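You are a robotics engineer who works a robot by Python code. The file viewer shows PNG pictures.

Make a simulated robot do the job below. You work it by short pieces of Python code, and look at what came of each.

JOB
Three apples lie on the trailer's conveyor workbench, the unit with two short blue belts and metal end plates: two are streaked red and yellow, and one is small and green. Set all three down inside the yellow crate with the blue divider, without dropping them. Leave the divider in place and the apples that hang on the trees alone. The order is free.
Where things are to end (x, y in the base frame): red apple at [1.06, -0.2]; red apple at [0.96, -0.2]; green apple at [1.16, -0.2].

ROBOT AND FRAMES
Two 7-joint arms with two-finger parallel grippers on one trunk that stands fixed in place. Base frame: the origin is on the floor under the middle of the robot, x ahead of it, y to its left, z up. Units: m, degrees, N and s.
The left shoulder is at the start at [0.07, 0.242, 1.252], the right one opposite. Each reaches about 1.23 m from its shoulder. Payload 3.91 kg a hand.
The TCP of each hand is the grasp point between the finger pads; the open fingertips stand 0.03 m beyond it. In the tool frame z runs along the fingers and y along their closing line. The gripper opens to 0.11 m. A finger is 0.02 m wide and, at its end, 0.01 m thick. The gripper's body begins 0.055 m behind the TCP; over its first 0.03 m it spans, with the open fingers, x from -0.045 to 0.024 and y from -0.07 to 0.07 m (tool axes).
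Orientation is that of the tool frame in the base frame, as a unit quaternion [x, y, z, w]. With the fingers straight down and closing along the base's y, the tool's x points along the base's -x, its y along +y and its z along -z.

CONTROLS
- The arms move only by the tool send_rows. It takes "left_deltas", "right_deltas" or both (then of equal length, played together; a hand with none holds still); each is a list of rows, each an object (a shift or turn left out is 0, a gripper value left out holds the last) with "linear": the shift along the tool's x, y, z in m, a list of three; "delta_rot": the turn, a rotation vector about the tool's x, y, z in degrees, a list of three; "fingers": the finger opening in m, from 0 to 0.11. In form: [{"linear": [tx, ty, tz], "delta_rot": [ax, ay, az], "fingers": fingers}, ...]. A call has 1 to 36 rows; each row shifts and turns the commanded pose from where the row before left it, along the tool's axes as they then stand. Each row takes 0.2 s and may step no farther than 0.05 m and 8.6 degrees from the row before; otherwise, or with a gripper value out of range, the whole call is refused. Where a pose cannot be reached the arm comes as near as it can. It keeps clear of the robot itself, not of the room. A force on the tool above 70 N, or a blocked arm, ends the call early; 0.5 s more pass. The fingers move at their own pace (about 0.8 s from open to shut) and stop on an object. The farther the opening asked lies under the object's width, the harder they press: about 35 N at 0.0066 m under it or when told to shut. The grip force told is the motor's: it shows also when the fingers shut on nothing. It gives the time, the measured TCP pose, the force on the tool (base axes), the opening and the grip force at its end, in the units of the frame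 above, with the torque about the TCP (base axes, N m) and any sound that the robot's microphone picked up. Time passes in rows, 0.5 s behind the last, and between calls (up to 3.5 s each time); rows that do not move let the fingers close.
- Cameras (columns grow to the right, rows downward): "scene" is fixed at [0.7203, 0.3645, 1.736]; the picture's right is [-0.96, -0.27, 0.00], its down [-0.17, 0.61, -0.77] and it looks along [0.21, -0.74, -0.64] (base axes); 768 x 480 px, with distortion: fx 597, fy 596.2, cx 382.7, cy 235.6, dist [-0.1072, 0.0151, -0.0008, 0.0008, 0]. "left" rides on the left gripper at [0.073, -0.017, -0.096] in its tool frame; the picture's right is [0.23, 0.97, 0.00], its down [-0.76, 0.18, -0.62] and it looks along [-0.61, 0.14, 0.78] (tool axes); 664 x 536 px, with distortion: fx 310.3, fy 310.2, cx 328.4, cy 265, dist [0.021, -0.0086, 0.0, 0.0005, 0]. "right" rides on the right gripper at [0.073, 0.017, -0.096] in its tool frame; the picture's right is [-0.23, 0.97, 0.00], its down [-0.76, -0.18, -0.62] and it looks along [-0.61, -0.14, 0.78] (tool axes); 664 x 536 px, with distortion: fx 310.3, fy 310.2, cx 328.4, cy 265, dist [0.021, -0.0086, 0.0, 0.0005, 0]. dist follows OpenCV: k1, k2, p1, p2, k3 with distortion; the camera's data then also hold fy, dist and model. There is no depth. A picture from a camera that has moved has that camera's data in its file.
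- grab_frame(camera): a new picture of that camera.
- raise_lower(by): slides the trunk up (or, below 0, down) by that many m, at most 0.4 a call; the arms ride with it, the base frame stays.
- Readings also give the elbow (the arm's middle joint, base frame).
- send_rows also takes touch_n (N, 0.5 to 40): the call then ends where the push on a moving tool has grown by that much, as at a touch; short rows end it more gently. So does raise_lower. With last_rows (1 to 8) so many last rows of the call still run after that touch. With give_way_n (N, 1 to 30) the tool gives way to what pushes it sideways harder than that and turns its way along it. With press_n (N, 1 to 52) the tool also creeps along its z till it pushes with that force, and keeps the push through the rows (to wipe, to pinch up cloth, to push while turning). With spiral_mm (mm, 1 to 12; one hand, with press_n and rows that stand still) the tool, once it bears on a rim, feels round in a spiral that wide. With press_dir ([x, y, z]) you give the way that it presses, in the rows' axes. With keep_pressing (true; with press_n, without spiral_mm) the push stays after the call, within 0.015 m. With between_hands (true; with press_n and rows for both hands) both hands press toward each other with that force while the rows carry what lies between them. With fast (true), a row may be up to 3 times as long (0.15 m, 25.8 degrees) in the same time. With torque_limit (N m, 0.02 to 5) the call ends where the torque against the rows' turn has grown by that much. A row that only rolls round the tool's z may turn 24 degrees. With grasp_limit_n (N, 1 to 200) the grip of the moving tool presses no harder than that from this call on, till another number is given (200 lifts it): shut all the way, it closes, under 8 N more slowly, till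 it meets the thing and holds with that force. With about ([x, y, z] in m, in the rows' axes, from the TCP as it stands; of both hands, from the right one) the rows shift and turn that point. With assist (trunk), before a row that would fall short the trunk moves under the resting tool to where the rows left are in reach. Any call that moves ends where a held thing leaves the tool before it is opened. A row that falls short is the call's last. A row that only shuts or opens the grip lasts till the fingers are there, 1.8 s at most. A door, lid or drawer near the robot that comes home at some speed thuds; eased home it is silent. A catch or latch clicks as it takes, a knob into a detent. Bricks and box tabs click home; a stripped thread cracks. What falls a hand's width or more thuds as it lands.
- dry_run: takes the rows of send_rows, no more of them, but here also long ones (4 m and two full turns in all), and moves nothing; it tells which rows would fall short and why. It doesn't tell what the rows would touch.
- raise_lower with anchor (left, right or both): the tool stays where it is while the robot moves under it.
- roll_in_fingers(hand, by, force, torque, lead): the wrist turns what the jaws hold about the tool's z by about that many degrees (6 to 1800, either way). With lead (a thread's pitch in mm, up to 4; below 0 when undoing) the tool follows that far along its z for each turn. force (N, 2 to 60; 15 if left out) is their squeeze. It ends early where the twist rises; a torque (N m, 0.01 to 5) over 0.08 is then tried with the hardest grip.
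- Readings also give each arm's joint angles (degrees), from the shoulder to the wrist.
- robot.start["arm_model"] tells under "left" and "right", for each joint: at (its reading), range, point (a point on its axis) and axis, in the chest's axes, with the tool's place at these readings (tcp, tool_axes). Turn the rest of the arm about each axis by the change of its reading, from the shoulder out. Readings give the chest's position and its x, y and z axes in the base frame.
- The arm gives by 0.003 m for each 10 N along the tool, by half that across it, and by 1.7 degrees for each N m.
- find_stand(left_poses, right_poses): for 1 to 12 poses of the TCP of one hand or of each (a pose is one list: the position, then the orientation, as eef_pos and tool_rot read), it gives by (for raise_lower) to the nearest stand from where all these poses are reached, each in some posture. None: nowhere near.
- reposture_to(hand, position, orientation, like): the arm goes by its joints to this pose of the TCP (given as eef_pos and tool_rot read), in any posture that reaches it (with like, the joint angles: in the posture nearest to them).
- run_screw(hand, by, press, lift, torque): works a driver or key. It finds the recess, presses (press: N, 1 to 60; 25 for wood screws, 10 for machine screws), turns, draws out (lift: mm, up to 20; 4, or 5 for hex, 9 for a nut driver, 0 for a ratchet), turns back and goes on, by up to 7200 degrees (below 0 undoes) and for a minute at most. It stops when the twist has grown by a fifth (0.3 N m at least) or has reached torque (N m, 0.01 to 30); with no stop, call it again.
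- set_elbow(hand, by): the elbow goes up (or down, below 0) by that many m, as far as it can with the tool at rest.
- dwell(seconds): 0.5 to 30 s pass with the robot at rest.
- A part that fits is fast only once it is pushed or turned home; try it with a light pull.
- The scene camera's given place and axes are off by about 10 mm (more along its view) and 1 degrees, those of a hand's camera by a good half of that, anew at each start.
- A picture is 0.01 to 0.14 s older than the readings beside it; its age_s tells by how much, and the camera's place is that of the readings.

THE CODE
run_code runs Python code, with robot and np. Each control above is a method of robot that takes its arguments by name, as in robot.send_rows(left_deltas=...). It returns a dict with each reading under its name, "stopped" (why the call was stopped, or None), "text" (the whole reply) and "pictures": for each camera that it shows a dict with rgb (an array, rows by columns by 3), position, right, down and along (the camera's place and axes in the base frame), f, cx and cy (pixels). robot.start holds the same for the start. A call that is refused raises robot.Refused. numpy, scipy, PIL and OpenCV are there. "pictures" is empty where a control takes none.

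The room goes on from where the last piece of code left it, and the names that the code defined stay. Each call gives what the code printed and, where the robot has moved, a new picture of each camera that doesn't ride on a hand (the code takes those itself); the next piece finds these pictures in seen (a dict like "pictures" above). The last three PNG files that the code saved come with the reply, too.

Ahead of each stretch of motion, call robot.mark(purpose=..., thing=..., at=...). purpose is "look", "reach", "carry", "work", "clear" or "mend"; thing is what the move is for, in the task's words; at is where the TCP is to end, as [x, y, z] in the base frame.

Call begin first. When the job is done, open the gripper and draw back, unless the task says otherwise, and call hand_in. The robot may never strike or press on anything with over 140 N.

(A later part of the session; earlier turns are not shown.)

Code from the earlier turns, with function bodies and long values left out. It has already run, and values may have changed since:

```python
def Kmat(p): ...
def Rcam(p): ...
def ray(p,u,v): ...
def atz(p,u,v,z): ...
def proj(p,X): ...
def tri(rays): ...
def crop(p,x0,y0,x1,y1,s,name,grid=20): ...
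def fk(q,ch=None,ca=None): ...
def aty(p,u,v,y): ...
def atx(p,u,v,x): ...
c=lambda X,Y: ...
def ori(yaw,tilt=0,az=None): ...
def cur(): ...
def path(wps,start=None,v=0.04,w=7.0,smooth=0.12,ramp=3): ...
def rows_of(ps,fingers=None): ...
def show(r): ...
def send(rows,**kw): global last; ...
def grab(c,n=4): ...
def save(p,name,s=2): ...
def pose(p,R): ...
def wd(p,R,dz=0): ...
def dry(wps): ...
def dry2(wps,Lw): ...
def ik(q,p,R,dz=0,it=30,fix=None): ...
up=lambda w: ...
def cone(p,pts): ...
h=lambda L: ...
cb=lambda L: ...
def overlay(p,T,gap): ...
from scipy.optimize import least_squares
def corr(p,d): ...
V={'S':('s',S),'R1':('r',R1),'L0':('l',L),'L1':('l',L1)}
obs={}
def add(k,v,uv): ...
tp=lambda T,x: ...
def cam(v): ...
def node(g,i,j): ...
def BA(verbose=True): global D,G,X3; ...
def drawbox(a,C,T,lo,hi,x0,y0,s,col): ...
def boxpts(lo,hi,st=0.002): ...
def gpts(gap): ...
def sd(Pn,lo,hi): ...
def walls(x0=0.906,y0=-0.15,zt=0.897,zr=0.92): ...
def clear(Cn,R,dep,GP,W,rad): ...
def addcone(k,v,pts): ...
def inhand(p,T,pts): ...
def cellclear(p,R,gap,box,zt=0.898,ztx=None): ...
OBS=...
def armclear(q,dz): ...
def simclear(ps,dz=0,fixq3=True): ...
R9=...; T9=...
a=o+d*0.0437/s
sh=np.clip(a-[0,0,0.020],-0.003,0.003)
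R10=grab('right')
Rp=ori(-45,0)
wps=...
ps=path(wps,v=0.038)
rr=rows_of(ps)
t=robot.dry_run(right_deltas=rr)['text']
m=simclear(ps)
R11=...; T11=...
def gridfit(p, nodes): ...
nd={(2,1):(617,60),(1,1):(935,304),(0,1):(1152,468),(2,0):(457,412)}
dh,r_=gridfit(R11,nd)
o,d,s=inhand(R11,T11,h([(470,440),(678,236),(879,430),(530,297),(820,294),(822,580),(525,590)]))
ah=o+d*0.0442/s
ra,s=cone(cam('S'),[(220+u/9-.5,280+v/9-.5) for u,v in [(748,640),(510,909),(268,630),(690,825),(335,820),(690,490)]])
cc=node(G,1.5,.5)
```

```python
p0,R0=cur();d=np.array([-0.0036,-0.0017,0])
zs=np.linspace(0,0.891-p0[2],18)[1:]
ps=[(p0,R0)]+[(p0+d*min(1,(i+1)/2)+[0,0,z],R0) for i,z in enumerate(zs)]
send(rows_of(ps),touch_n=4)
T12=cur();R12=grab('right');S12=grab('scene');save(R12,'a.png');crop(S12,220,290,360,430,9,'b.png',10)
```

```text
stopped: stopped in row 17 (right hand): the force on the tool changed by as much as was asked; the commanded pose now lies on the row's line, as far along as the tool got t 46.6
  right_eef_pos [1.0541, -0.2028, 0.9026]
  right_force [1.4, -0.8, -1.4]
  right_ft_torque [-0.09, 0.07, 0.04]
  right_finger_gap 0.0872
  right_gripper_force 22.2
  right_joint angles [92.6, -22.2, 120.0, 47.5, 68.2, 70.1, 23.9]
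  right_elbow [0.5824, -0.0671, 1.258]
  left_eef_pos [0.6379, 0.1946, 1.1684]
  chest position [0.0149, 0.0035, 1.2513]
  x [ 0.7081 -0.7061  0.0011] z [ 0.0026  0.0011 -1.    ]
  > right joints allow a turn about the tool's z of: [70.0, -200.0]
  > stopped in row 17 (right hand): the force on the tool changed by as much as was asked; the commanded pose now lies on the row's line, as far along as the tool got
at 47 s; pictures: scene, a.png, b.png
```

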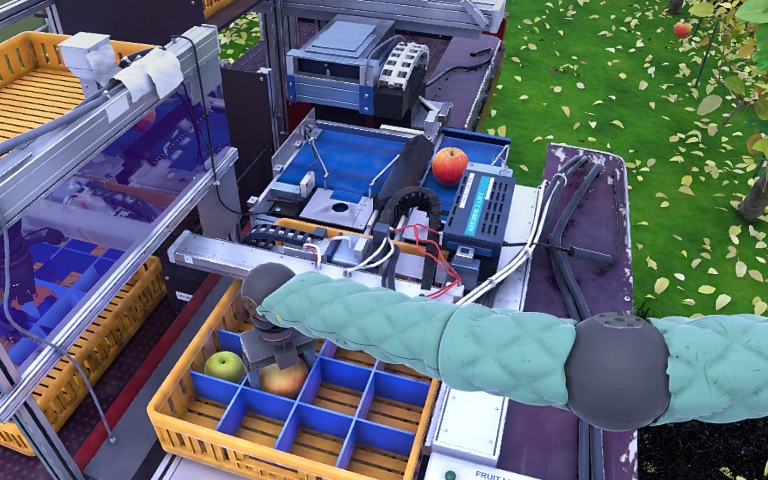

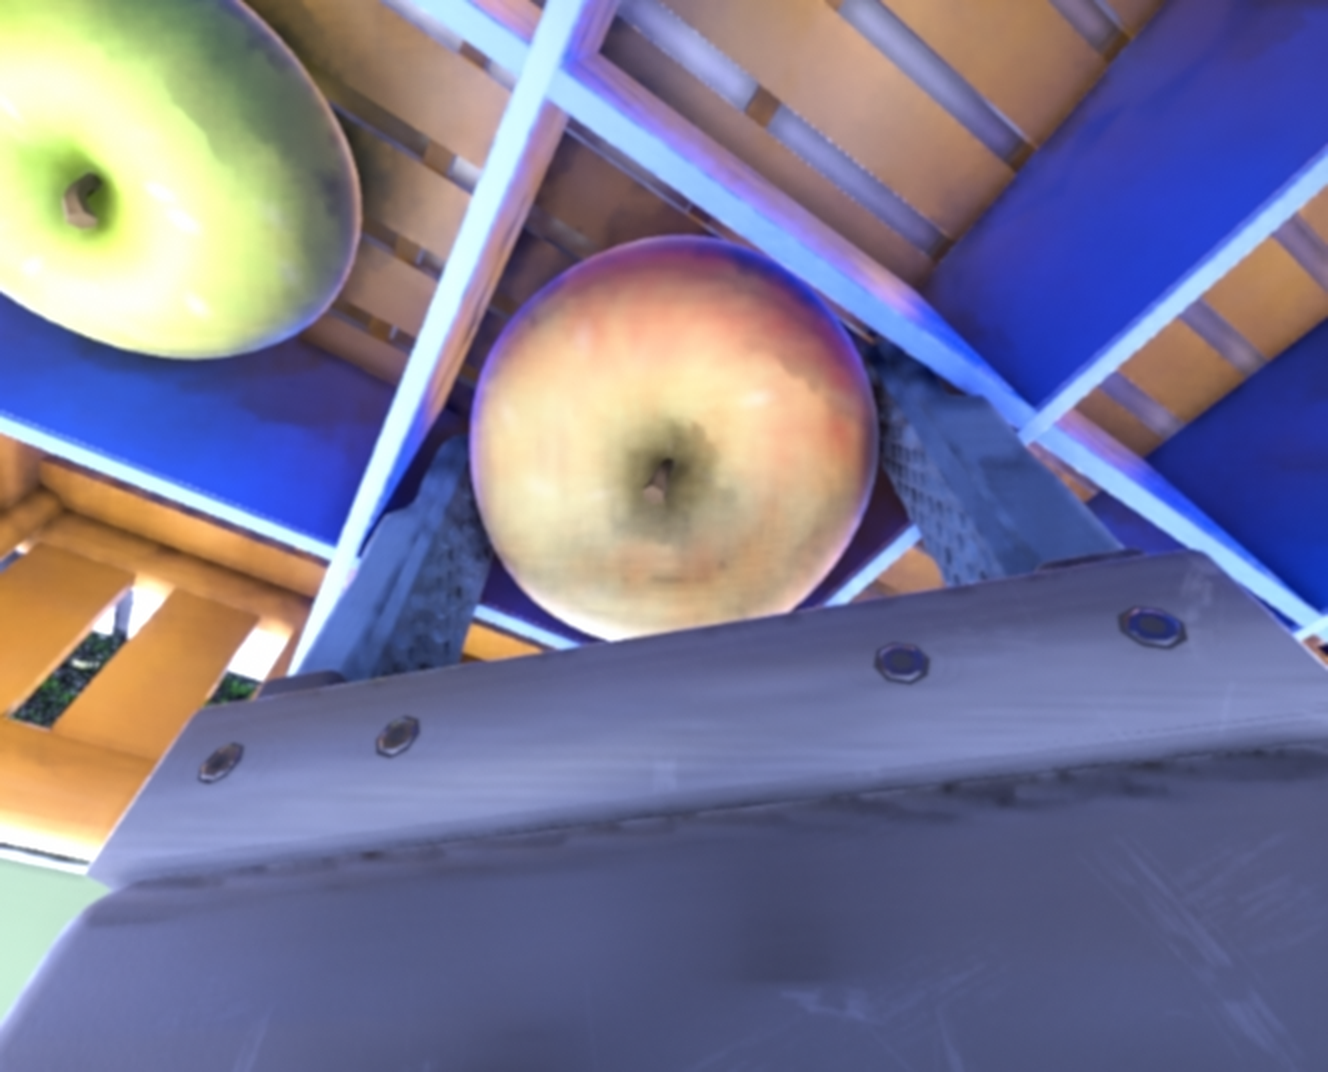

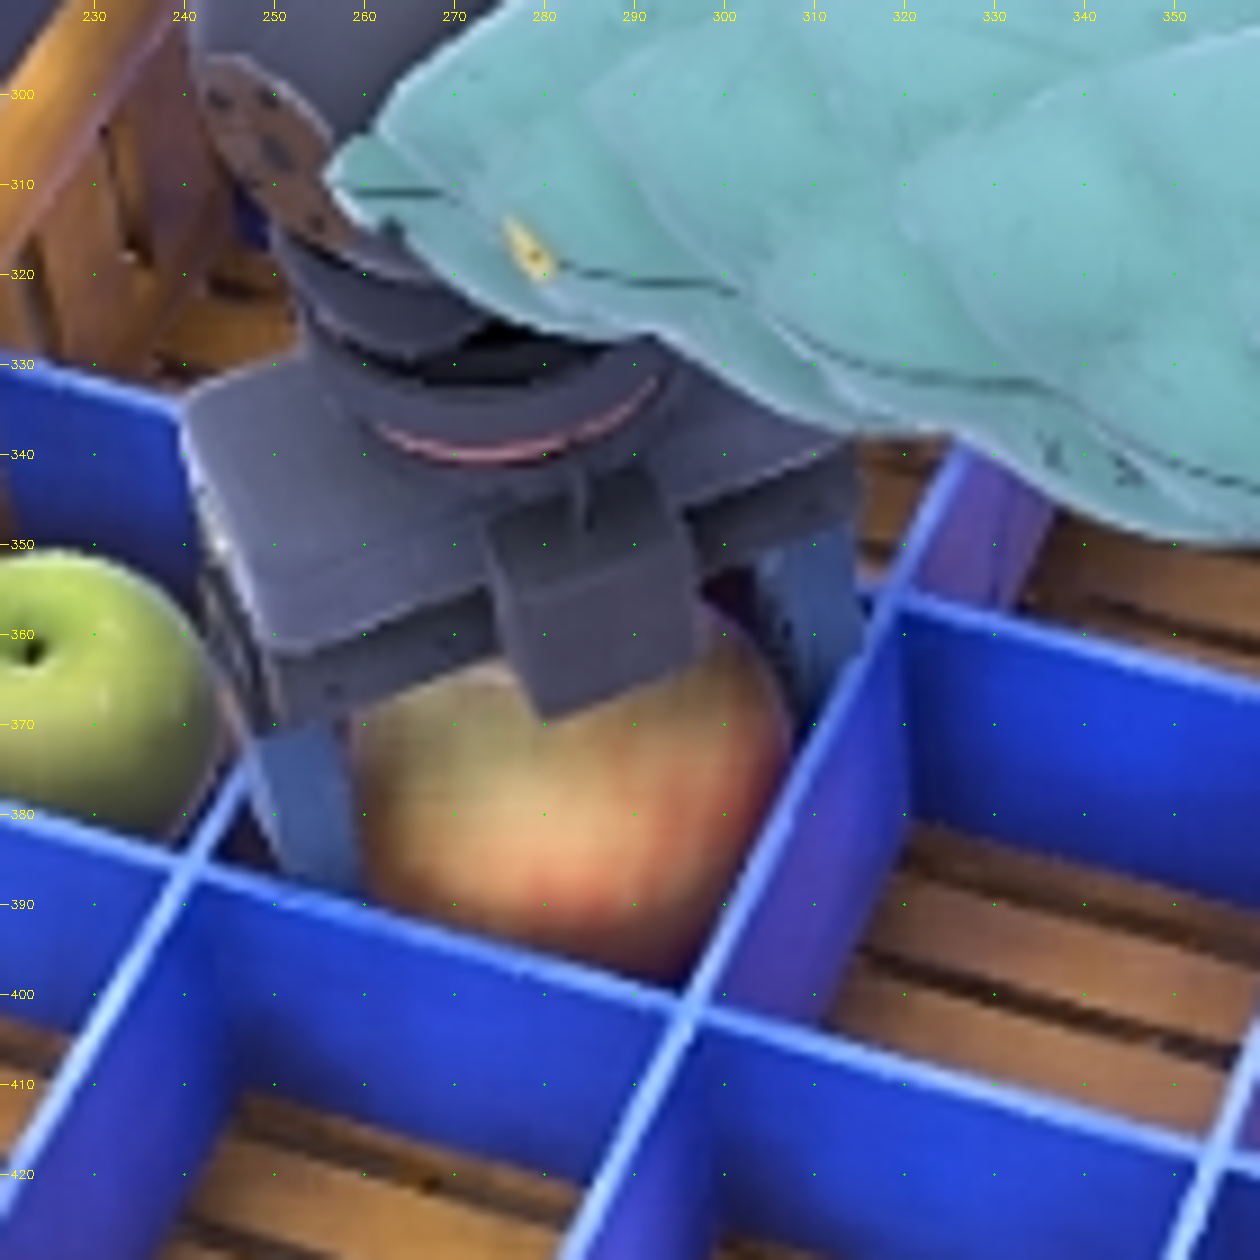

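```python
dh,r_=gridfit(R12,{(2,1):(538,72),(1,1):(1038,424),(2,0):(343,557)});print(T12[0]+dh,r_)
p0,R0=cur();e=np.r_[np.clip((cc-(T12[0]+dh))[:2],-.002,.002),0]
robot.mark(purpose='clear',thing='red apple',at=[1.057,-0.201,1.0])
ps=[(p0,R0)]+[(p0+e+[0,0,z],R0) for z in (.004,.010,.02,.035,.055,.08,.105)]
send([{'fingers':0.093},{'linear':[0,0,0]}]+rows_of(ps))
T13=cur();R13=grab('right');S13=grab('scene');save(R13,'a.png');crop(S13,190,280,360,430,7,'b.png',10)
```

```text
[ 1.0548 -0.202   0.9015] [-0.1 -0.7 -0.6  0.2  0.9  0.9]
stopped: None t 49.3
  right_eef_pos [1.0527, -0.1994, 1.0074]
  right_force [0.4, -1.1, -0.5]
  right_ft_torque [-0.01, 0.01, 0.01]
  right_finger_gap 0.0933
  right_gripper_force 0.0
  right_joint angles [101.8, -22.1, 127.1, 50.5, 60.2, 72.5, 24.5]
  right_elbow [0.5755, -0.0675, 1.3373]
  left_eef_pos [0.6375, 0.1947, 1.1688]
  chest position [0.0139, 0.0047, 1.2504]
  x [ 0.7081 -0.7061  0.0037] z [ 0.0037 -0.0015 -1.    ]
  > right joints allow a turn about the tool's z of: [20.0, -200.0]
at 49 s; pictures: scene, a.png, b.png
```

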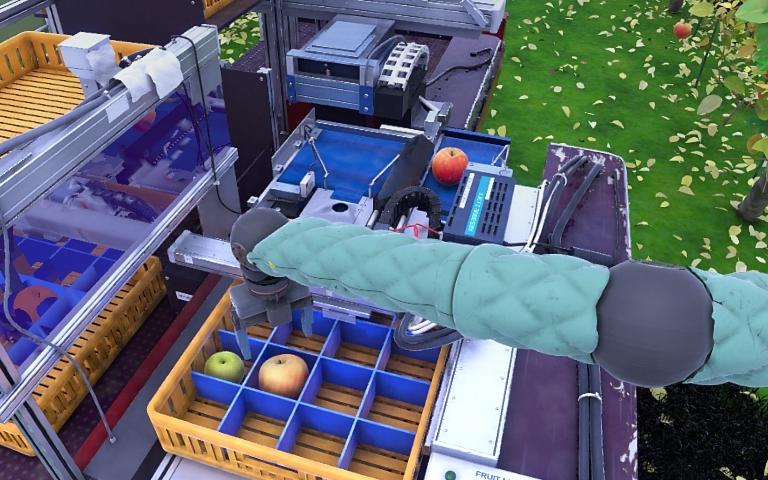

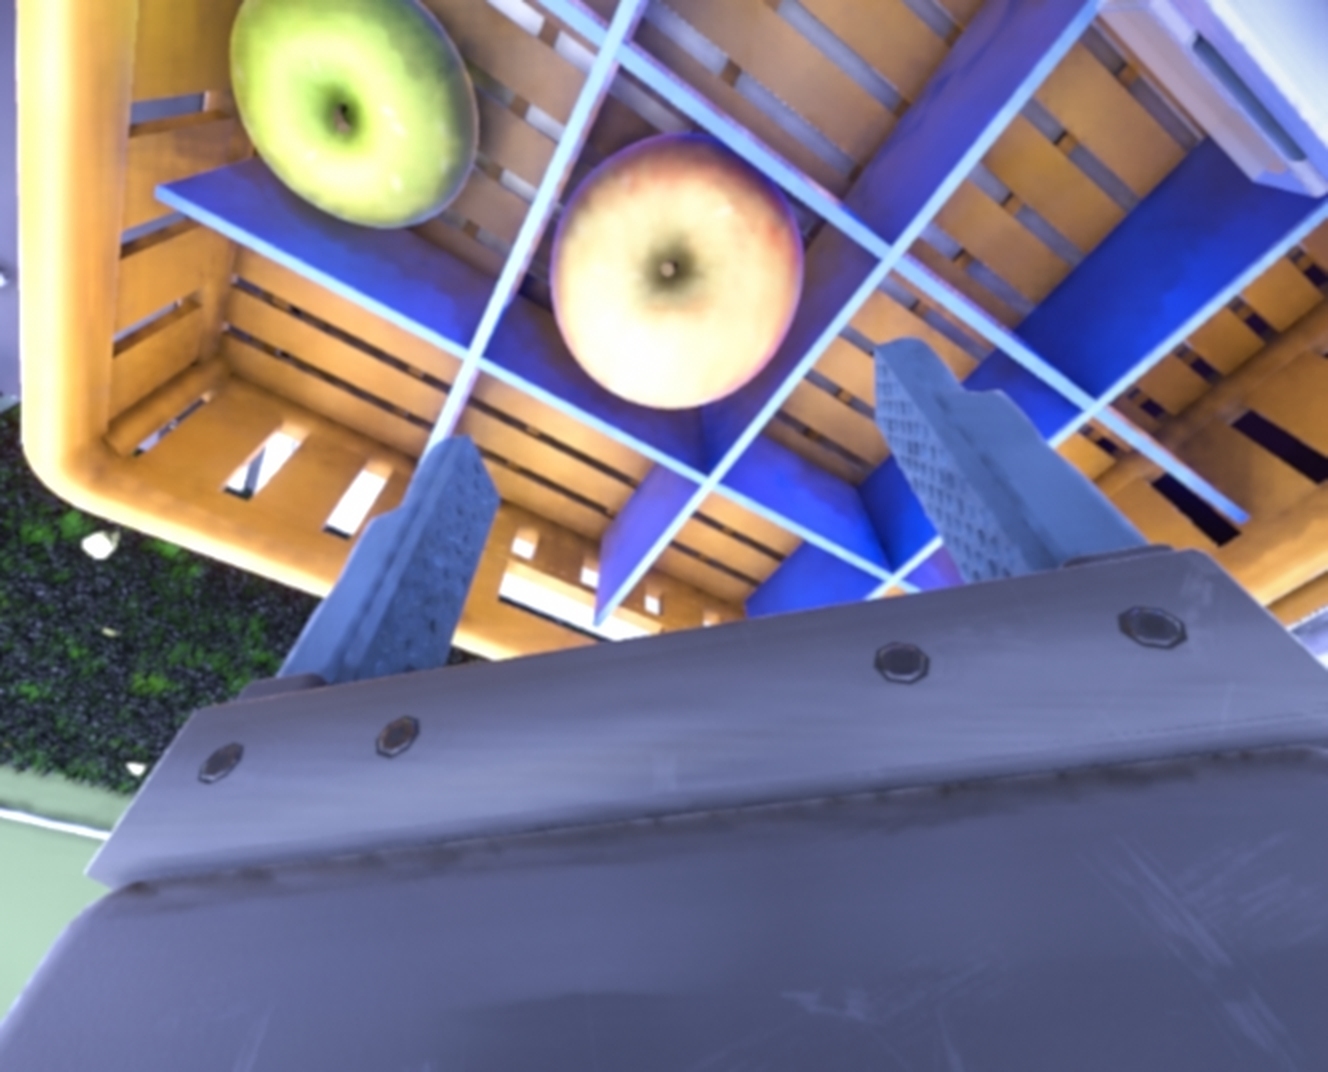

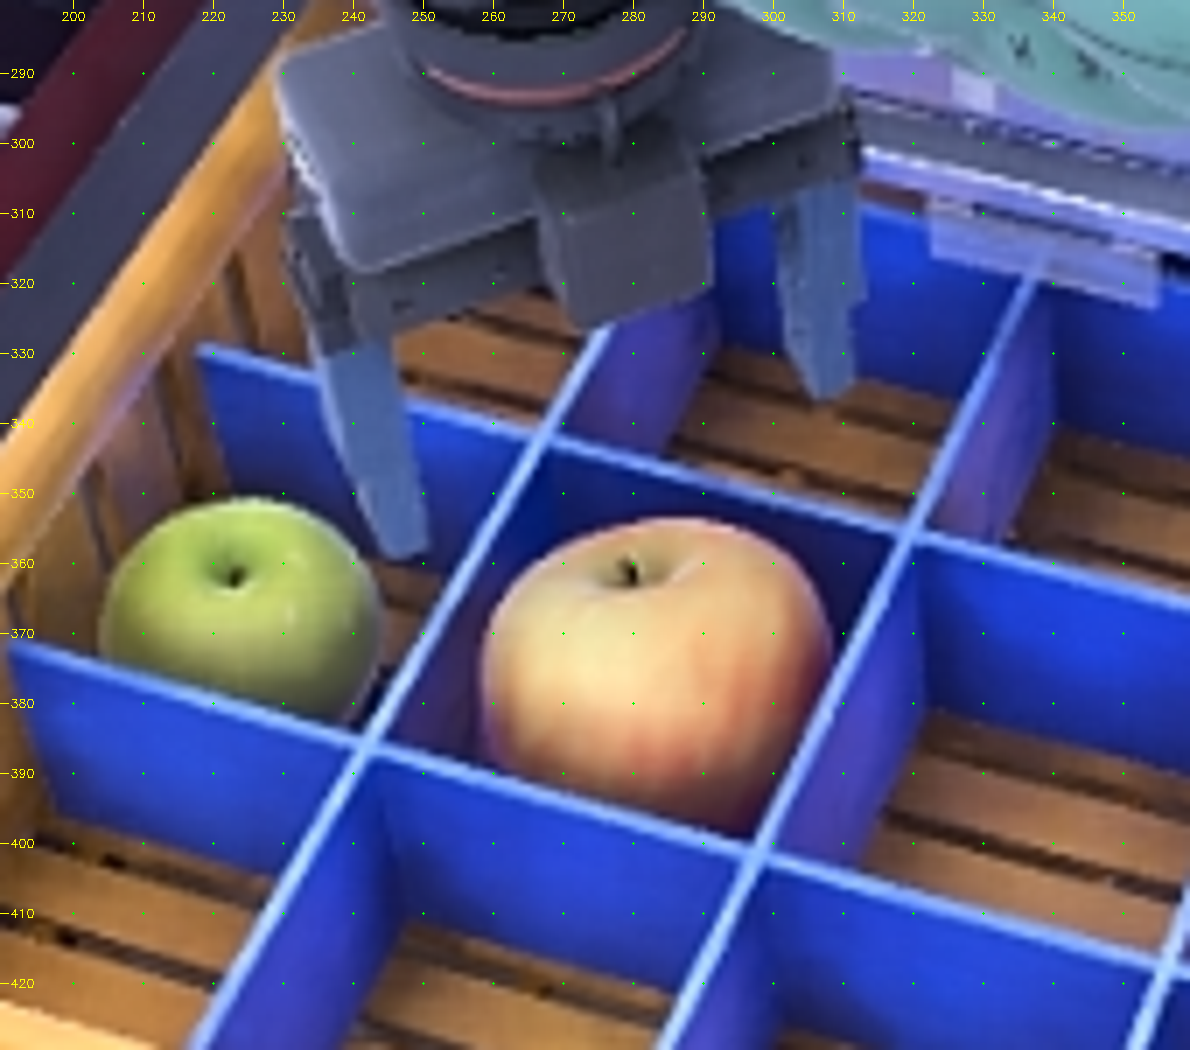

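```python
Cr2=X3['red2']+[0,0,0.002];Rg=ori(-22,0);pg=Cr2+[0,0,0.021]
wps=[([1.075,-0.25,1.13],ori(-42,0)),([1.06,-0.42,1.17],ori(-36,0)),([0.97,-0.70,1.15],ori(-27,0)),(pg+[0,0,0.075],Rg)]
ps=path(wps,v=0.04);rr=rows_of(ps,fingers=0.11);t=robot.dry_run(right_deltas=rr)['text'];m=simclear(ps+[(pg,Rg)]);print(len(rr),t,m,[round(wd(*w),3) for w in wps])
if 'every row' in t and min(m[0].values())>0.025:
    robot.mark(purpose='reach',thing='red apple',at=pg.tolist())
    send(rr)
    T14=cur();R14=grab('right');S14=grab('scene');save(R14,'a.png');crop(S14,380,60,540,220,7,'b.png',10)
```

```text
22 every row is in reach ({'arch': 0.097, 'box': 0.091, 'carr': 0.118, 'beam': 0.093, 'loop': 0.163}, array([ 99.,  21., 127.,  40.,  52.,  73., -30.]), array([ 0.5743, -0.4623,  1.3026])) [np.float64(1.007), np.float64(1.012), np.float64(1.014), np.float64(1.011)]
stopped: None t 54.2
  right_eef_pos [0.9002, -0.8271, 1.0563]
  right_force [0.3, -0.1, 0.4]
  right_ft_torque [-0.01, -0.01, -0.01]
  right_finger_gap 0.11
  right_gripper_force 0.1
  right_joint angles [103.2, 20.3, 123.5, 39.6, 52.6, 77.4, -29.6]
  right_elbow [0.5585, -0.4591, 1.3464]
  left_eef_pos [0.6391, 0.1931, 1.17]
  chest position [0.014, -0.002, 1.2494]
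  x [ 0.9255 -0.3788 -0.007 ] z [-0.0047  0.007  -1.    ]
  > right joints allow a turn about the tool's z of: [200.0, -150.0]
at 54 s; pictures: scene, a.png, b.png
```

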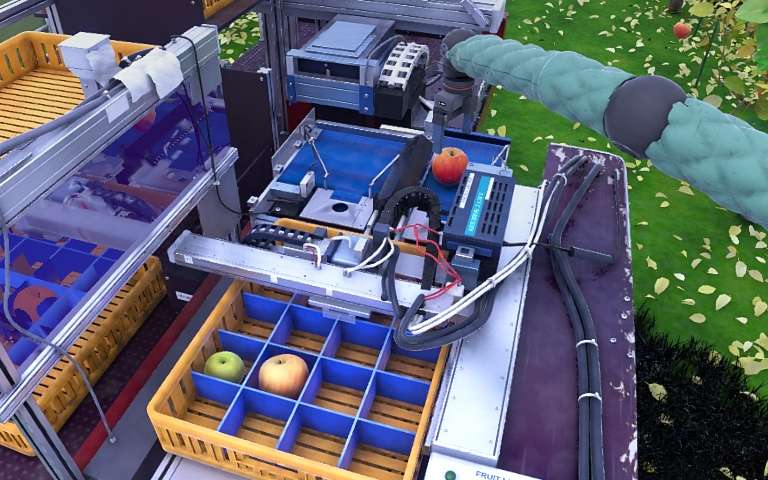

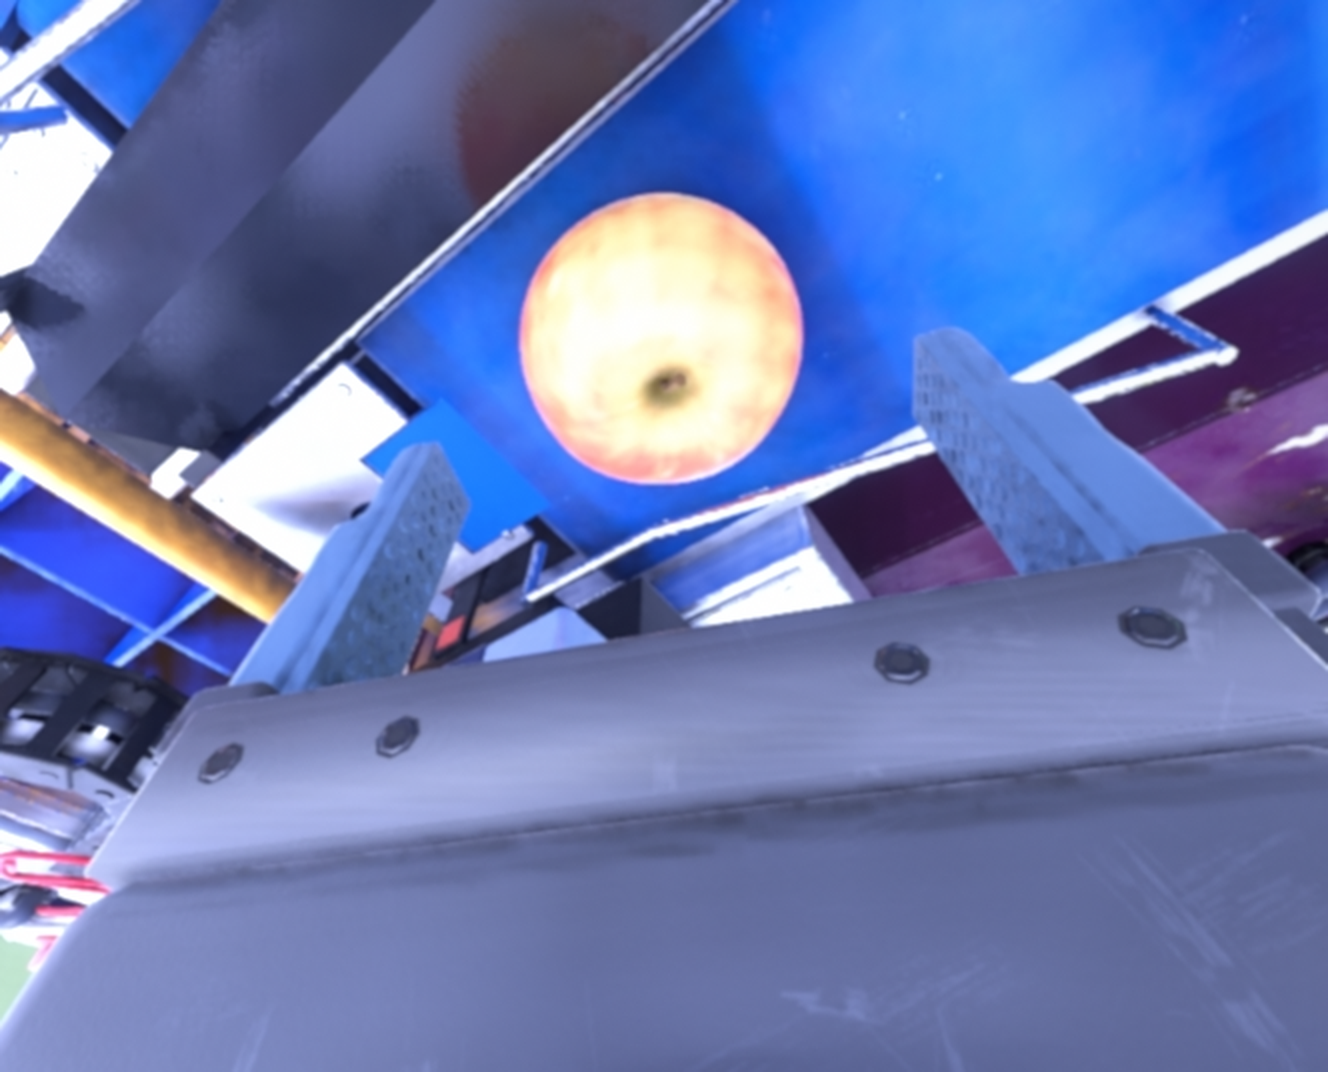

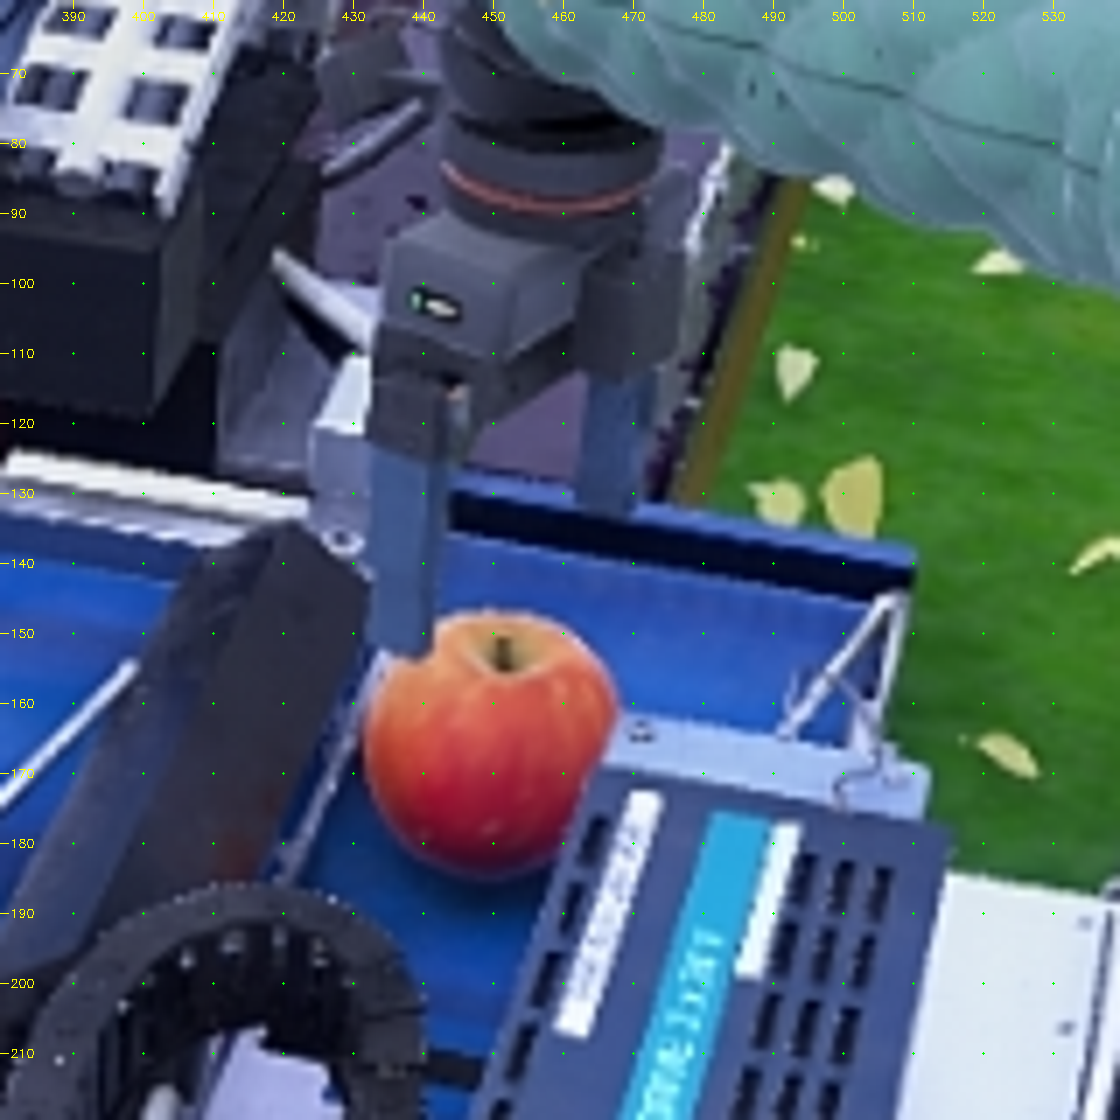

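```python
V['R14']=('r',R14)
s2=addcone('red2','R14',h([(520,338),(665,192),(803,335),(663,484),(561,234),(763,234),(761,440),(562,441)]))
X,e=tri([ray(cam(v),*uv) for v,uv in obs['red2'].items()]);print(X,e,'dia',2*s2*np.linalg.norm(X-cam('R14')['position']))
print('stem',tri([ray(cam('R14'),*h([(672,383)])[0]),ray(cam('S'),451.4,152)]))
Cr2=X+[0,0,0.002];pg=Cr2+[0,0,0.020]
if np.linalg.norm(X-X3['red2'])<0.008:
    send(rows_of(path([(pg+[0,0,.05],Rg),(pg,Rg)],v=0.018,ramp=2)))
    T15=cur();R15=grab('right');S15=grab('scene');save(R15,'a.png');crop(S15,380,60,540,220,7,'b.png',10);print(T15[1].inv().apply(Cr2-T15[0]))
```

```text
[ 0.8963 -0.8238  0.962 ] [0.00011063993306824822, 0.0006070749981650452, 0.0006752034108611695] dia 0.0875208159638247
stem (array([ 0.8977, -0.8288,  0.9968]), [0.00015846771817937814, 0.00015846771817962146])
stopped: None t 55.8
  right_eef_pos [0.8944, -0.8244, 0.9835]
  right_force [0.6, -0.1, -0.5]
  right_ft_torque [0.02, 0.04, -0.01]
  right_finger_gap 0.11
  right_gripper_force 0.0
  right_joint angles [99.2, 19.7, 125.0, 41.4, 54.7, 72.8, -31.2]
  right_elbow [0.5675, -0.454, 1.3094]
  left_eef_pos [0.6391, 0.193, 1.17]
  chest position [0.0141, -0.0017, 1.2494]
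  x [ 0.9286 -0.3712 -0.002 ] z [-0.002   0.0004 -1.    ]
  > right joints allow a turn about the tool's z of: [200.0, -150.0]
[ 0.0016 -0.0013  0.0195]
at 56 s; pictures: scene, a.png, b.png
```

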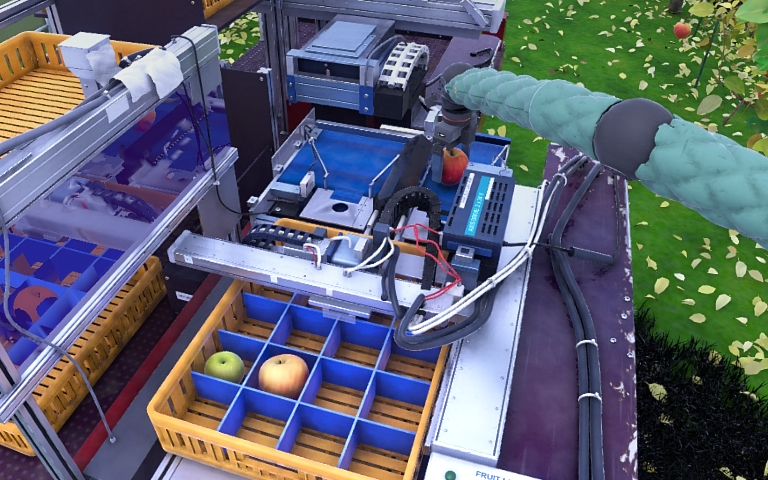

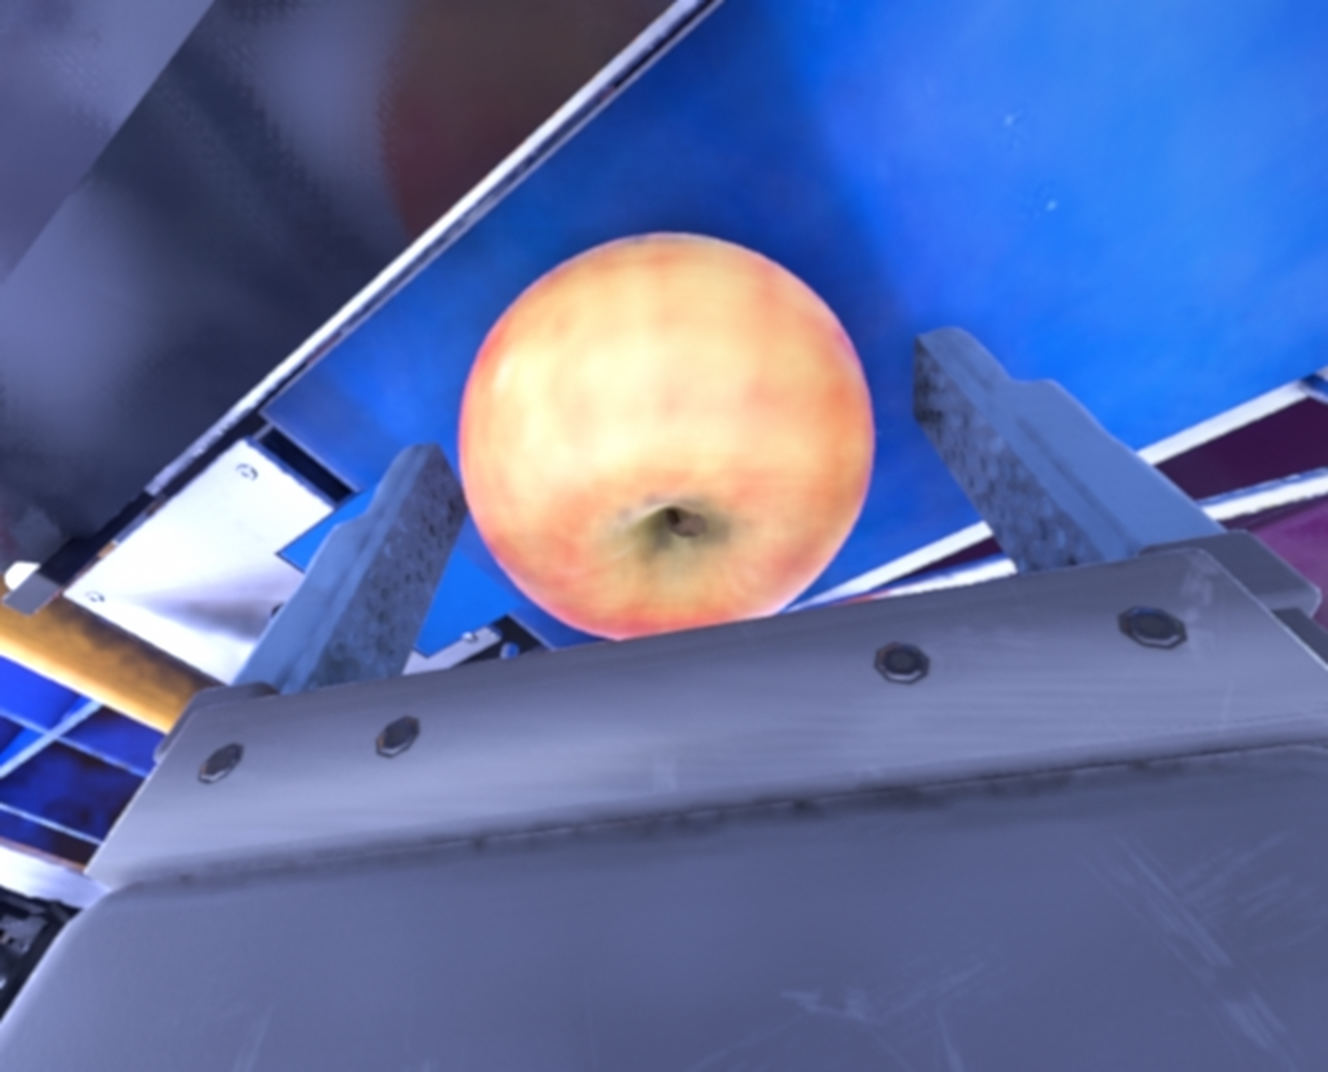

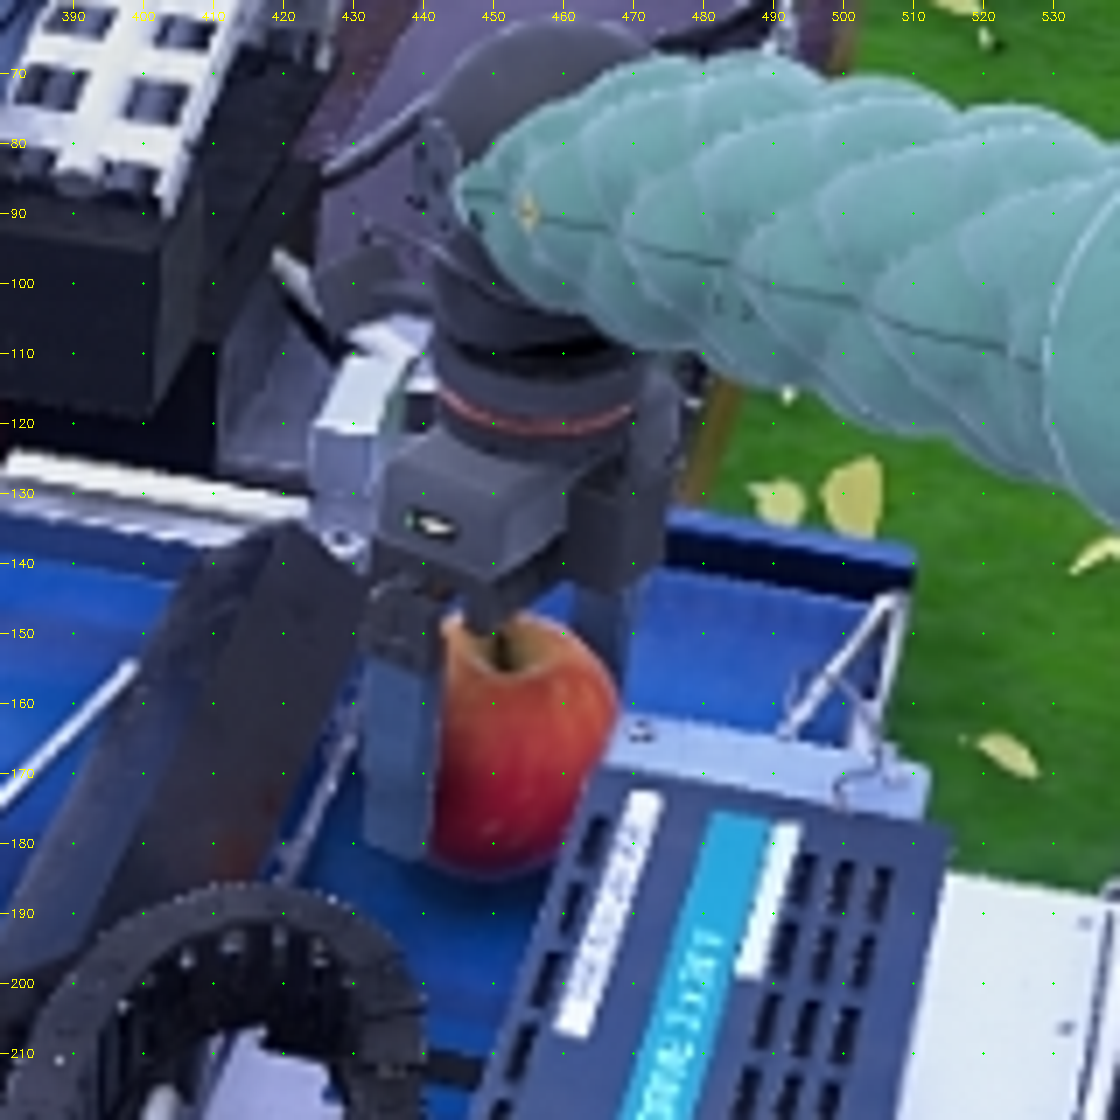

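```python
send([{'linear':[0.0015,-0.002,0],'fingers':0.0},{'fingers':0.0},{'linear':[0,0,0]},{'linear':[0,0,0]}],grasp_limit_n=25)
T16=cur();R16=grab('right');save(R16,'a.png',1)
cc=node(G,.5,.5);print(cc)
for dz in (0.1,0.15,0.2,0.235):
  for tl in (0,5):
    Rp=ori(-45,tl,135);o=np.array([0,0,dz])
    w=[(np.array(a)-o,b) for a,b in [([0.97,-0.66,1.17],ori(-30,0)),([1.05,-0.42,1.16],ori(-38,0)),([1.04,-0.24,1.11],ori(-44,tl/2,135)),([0.975,-0.203,1.01],Rp),([cc[0],cc[1],0.975],Rp),([cc[0],cc[1],0.895],Rp)]]
    print(dz,tl,[round(float(wd(*a)),3) for a in w],dry(w))
```

```text
stopped: None t 56.8
  right_eef_pos [0.8947, -0.8221, 0.9841]
  right_force [-0.8, -1.0, 1.2]
  right_ft_torque [-0.03, 0.02, -0.03]
  right_finger_gap 0.0877
  right_gripper_force 18.6
  right_joint angles [99.2, 19.7, 125.1, 41.3, 54.9, 72.6, -31.1]
  right_elbow [0.568, -0.4533, 1.3095]
  left_eef_pos [0.6389, 0.1931, 1.1702]
  chest position [0.0138, -0.0017, 1.2495]
  x [ 0.9278 -0.373   0.002 ] z [ 0.002  -0.0004 -1.    ]
  > right joints allow a turn about the tool's z of: [200.0, -150.0]
[ 0.9566 -0.2012  0.8976]
0.1 0 [0.992, 0.996, 0.971, 0.918, 0.907, 0.927] every row is in reach
0.1 5 [0.992, 0.996, 0.977, 0.93, 0.918, 0.938] every row is in reach
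0.15 0 [0.993, 0.997, 0.975, 0.928, 0.918, 0.942] every row is in reach
0.15 5 [0.993, 0.997, 0.981, 0.939, 0.93, 0.953] every row is in reach
0.2 0 [0.996, 1.001, 0.982, 0.94, 0.933, 0.96] every row is in reach
0.2 5 [0.996, 1.001, 0.988, 0.951, 0.944, 0.971] every row is in reach
0.235 0 [1.0, 1.005, 0.988, 0.95, 0.944, 0.974] every row is in reach
0.235 5 [1.0, 1.005, 0.994, 0.961, 0.955, 0.985] every row is in reach
at 57 s; pictures: scene, a.png
```

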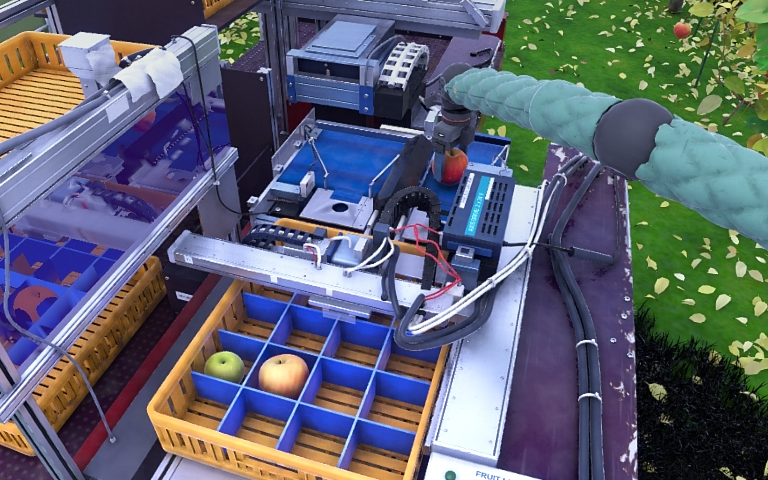

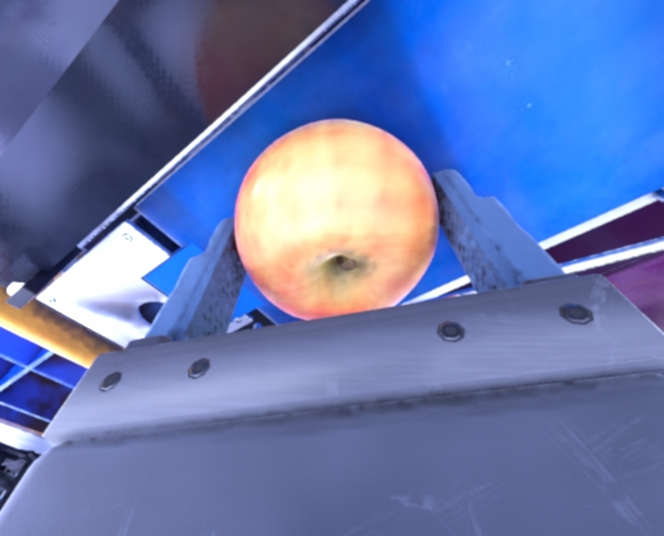

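```python
robot.mark(purpose='carry',thing='red apple',at=[0.9566,-0.2012,0.897])
last=robot.raise_lower(by=0.18);show(last)
dz=last['chest position'][2]-1.2507
Rp=ori(-45,0)
wps=[([0.975,-0.66,1.17],ori(-30,0)),([1.055,-0.44,1.17],ori(-38,0)),([1.045,-0.235,1.125],ori(-44,0)),([0.965,-0.202,1.015],Rp),([cc[0],cc[1],0.972],Rp)]
ps=path(wps,v=0.038);rr=rows_of(ps);t=robot.dry_run(right_deltas=rr)['text'];m=simclear(ps,dz)
ac={k:round(float(sd(np.array([p-[0,0,.022] for p,R in ps]),*b)-.045),3) for k,b in OBS.items()}
print(len(rr),t,m,ac,min(np.linalg.norm(p-[0,0,.022]-[1.057,-.201,.875]) for p,R in ps)-.09)
if last['stopped'] is None and last['right_finger_gap']>0.08 and 'every row' in t and min(m[0].values())>0.025 and min(ac.values())>0.02:
    send(rr)
T17=cur();R17=grab('right');S17=grab('scene');save(R17,'a.png');crop(S17,270,290,410,430,8,'b.png',10)
```

```text
stopped: None t 59.6
  right_eef_pos [0.897, -0.8215, 1.1636]
  right_force [1.3, -0.1, -2.7]
  right_ft_torque [0.01, 0.0, 0.03]
  right_finger_gap 0.087
  right_gripper_force 20.7
  right_joint angles [99.4, 19.8, 125.9, 41.7, 53.9, 72.2, -31.1]
  right_elbow [0.5638, -0.4547, 1.4941]
  left_eef_pos [0.6393, 0.1915, 1.3486]
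  chest position [0.0168, -0.0014, 1.4322]
  x [ 0.9286 -0.3712  0.    ] z [ 0. -0. -1.]
24 every row is in reach ({'arch': 0.084, 'box': 0.176, 'carr': 0.114, 'beam': 0.078, 'loop': 0.069}, array([ 91., -29., 126.,  65.,  73.,  58.,  14.]), array([ 0.5688, -0.0088,  1.4135])) {'arch': 0.072, 'box': 0.084, 'carr': 0.033, 'beam': 0.035, 'loop': 0.043} 0.03534614200007111
stopped: None t 65.5
  right_eef_pos [0.9584, -0.2039, 0.9695]
  right_force [0.1, -0.9, -3.0]
  right_ft_torque [-0.01, 0.01, 0.0]
  right_finger_gap 0.087
  right_gripper_force 20.3
  right_joint angles [99.1, -21.5, 146.1, 65.7, 52.7, 48.3, 19.5]
  right_elbow [0.5786, -0.0651, 1.4821]
  left_eef_pos [0.6393, 0.195, 1.3492]
  chest position [0.0155, 0.0045, 1.4312]
  x [ 0.7081 -0.7061  0.006 ] z [ 0.0014 -0.0071 -1.    ]
  > right joints allow a turn about the tool's z of: [10.0, -190.0]
at 66 s; pictures: scene, a.png, b.png
```

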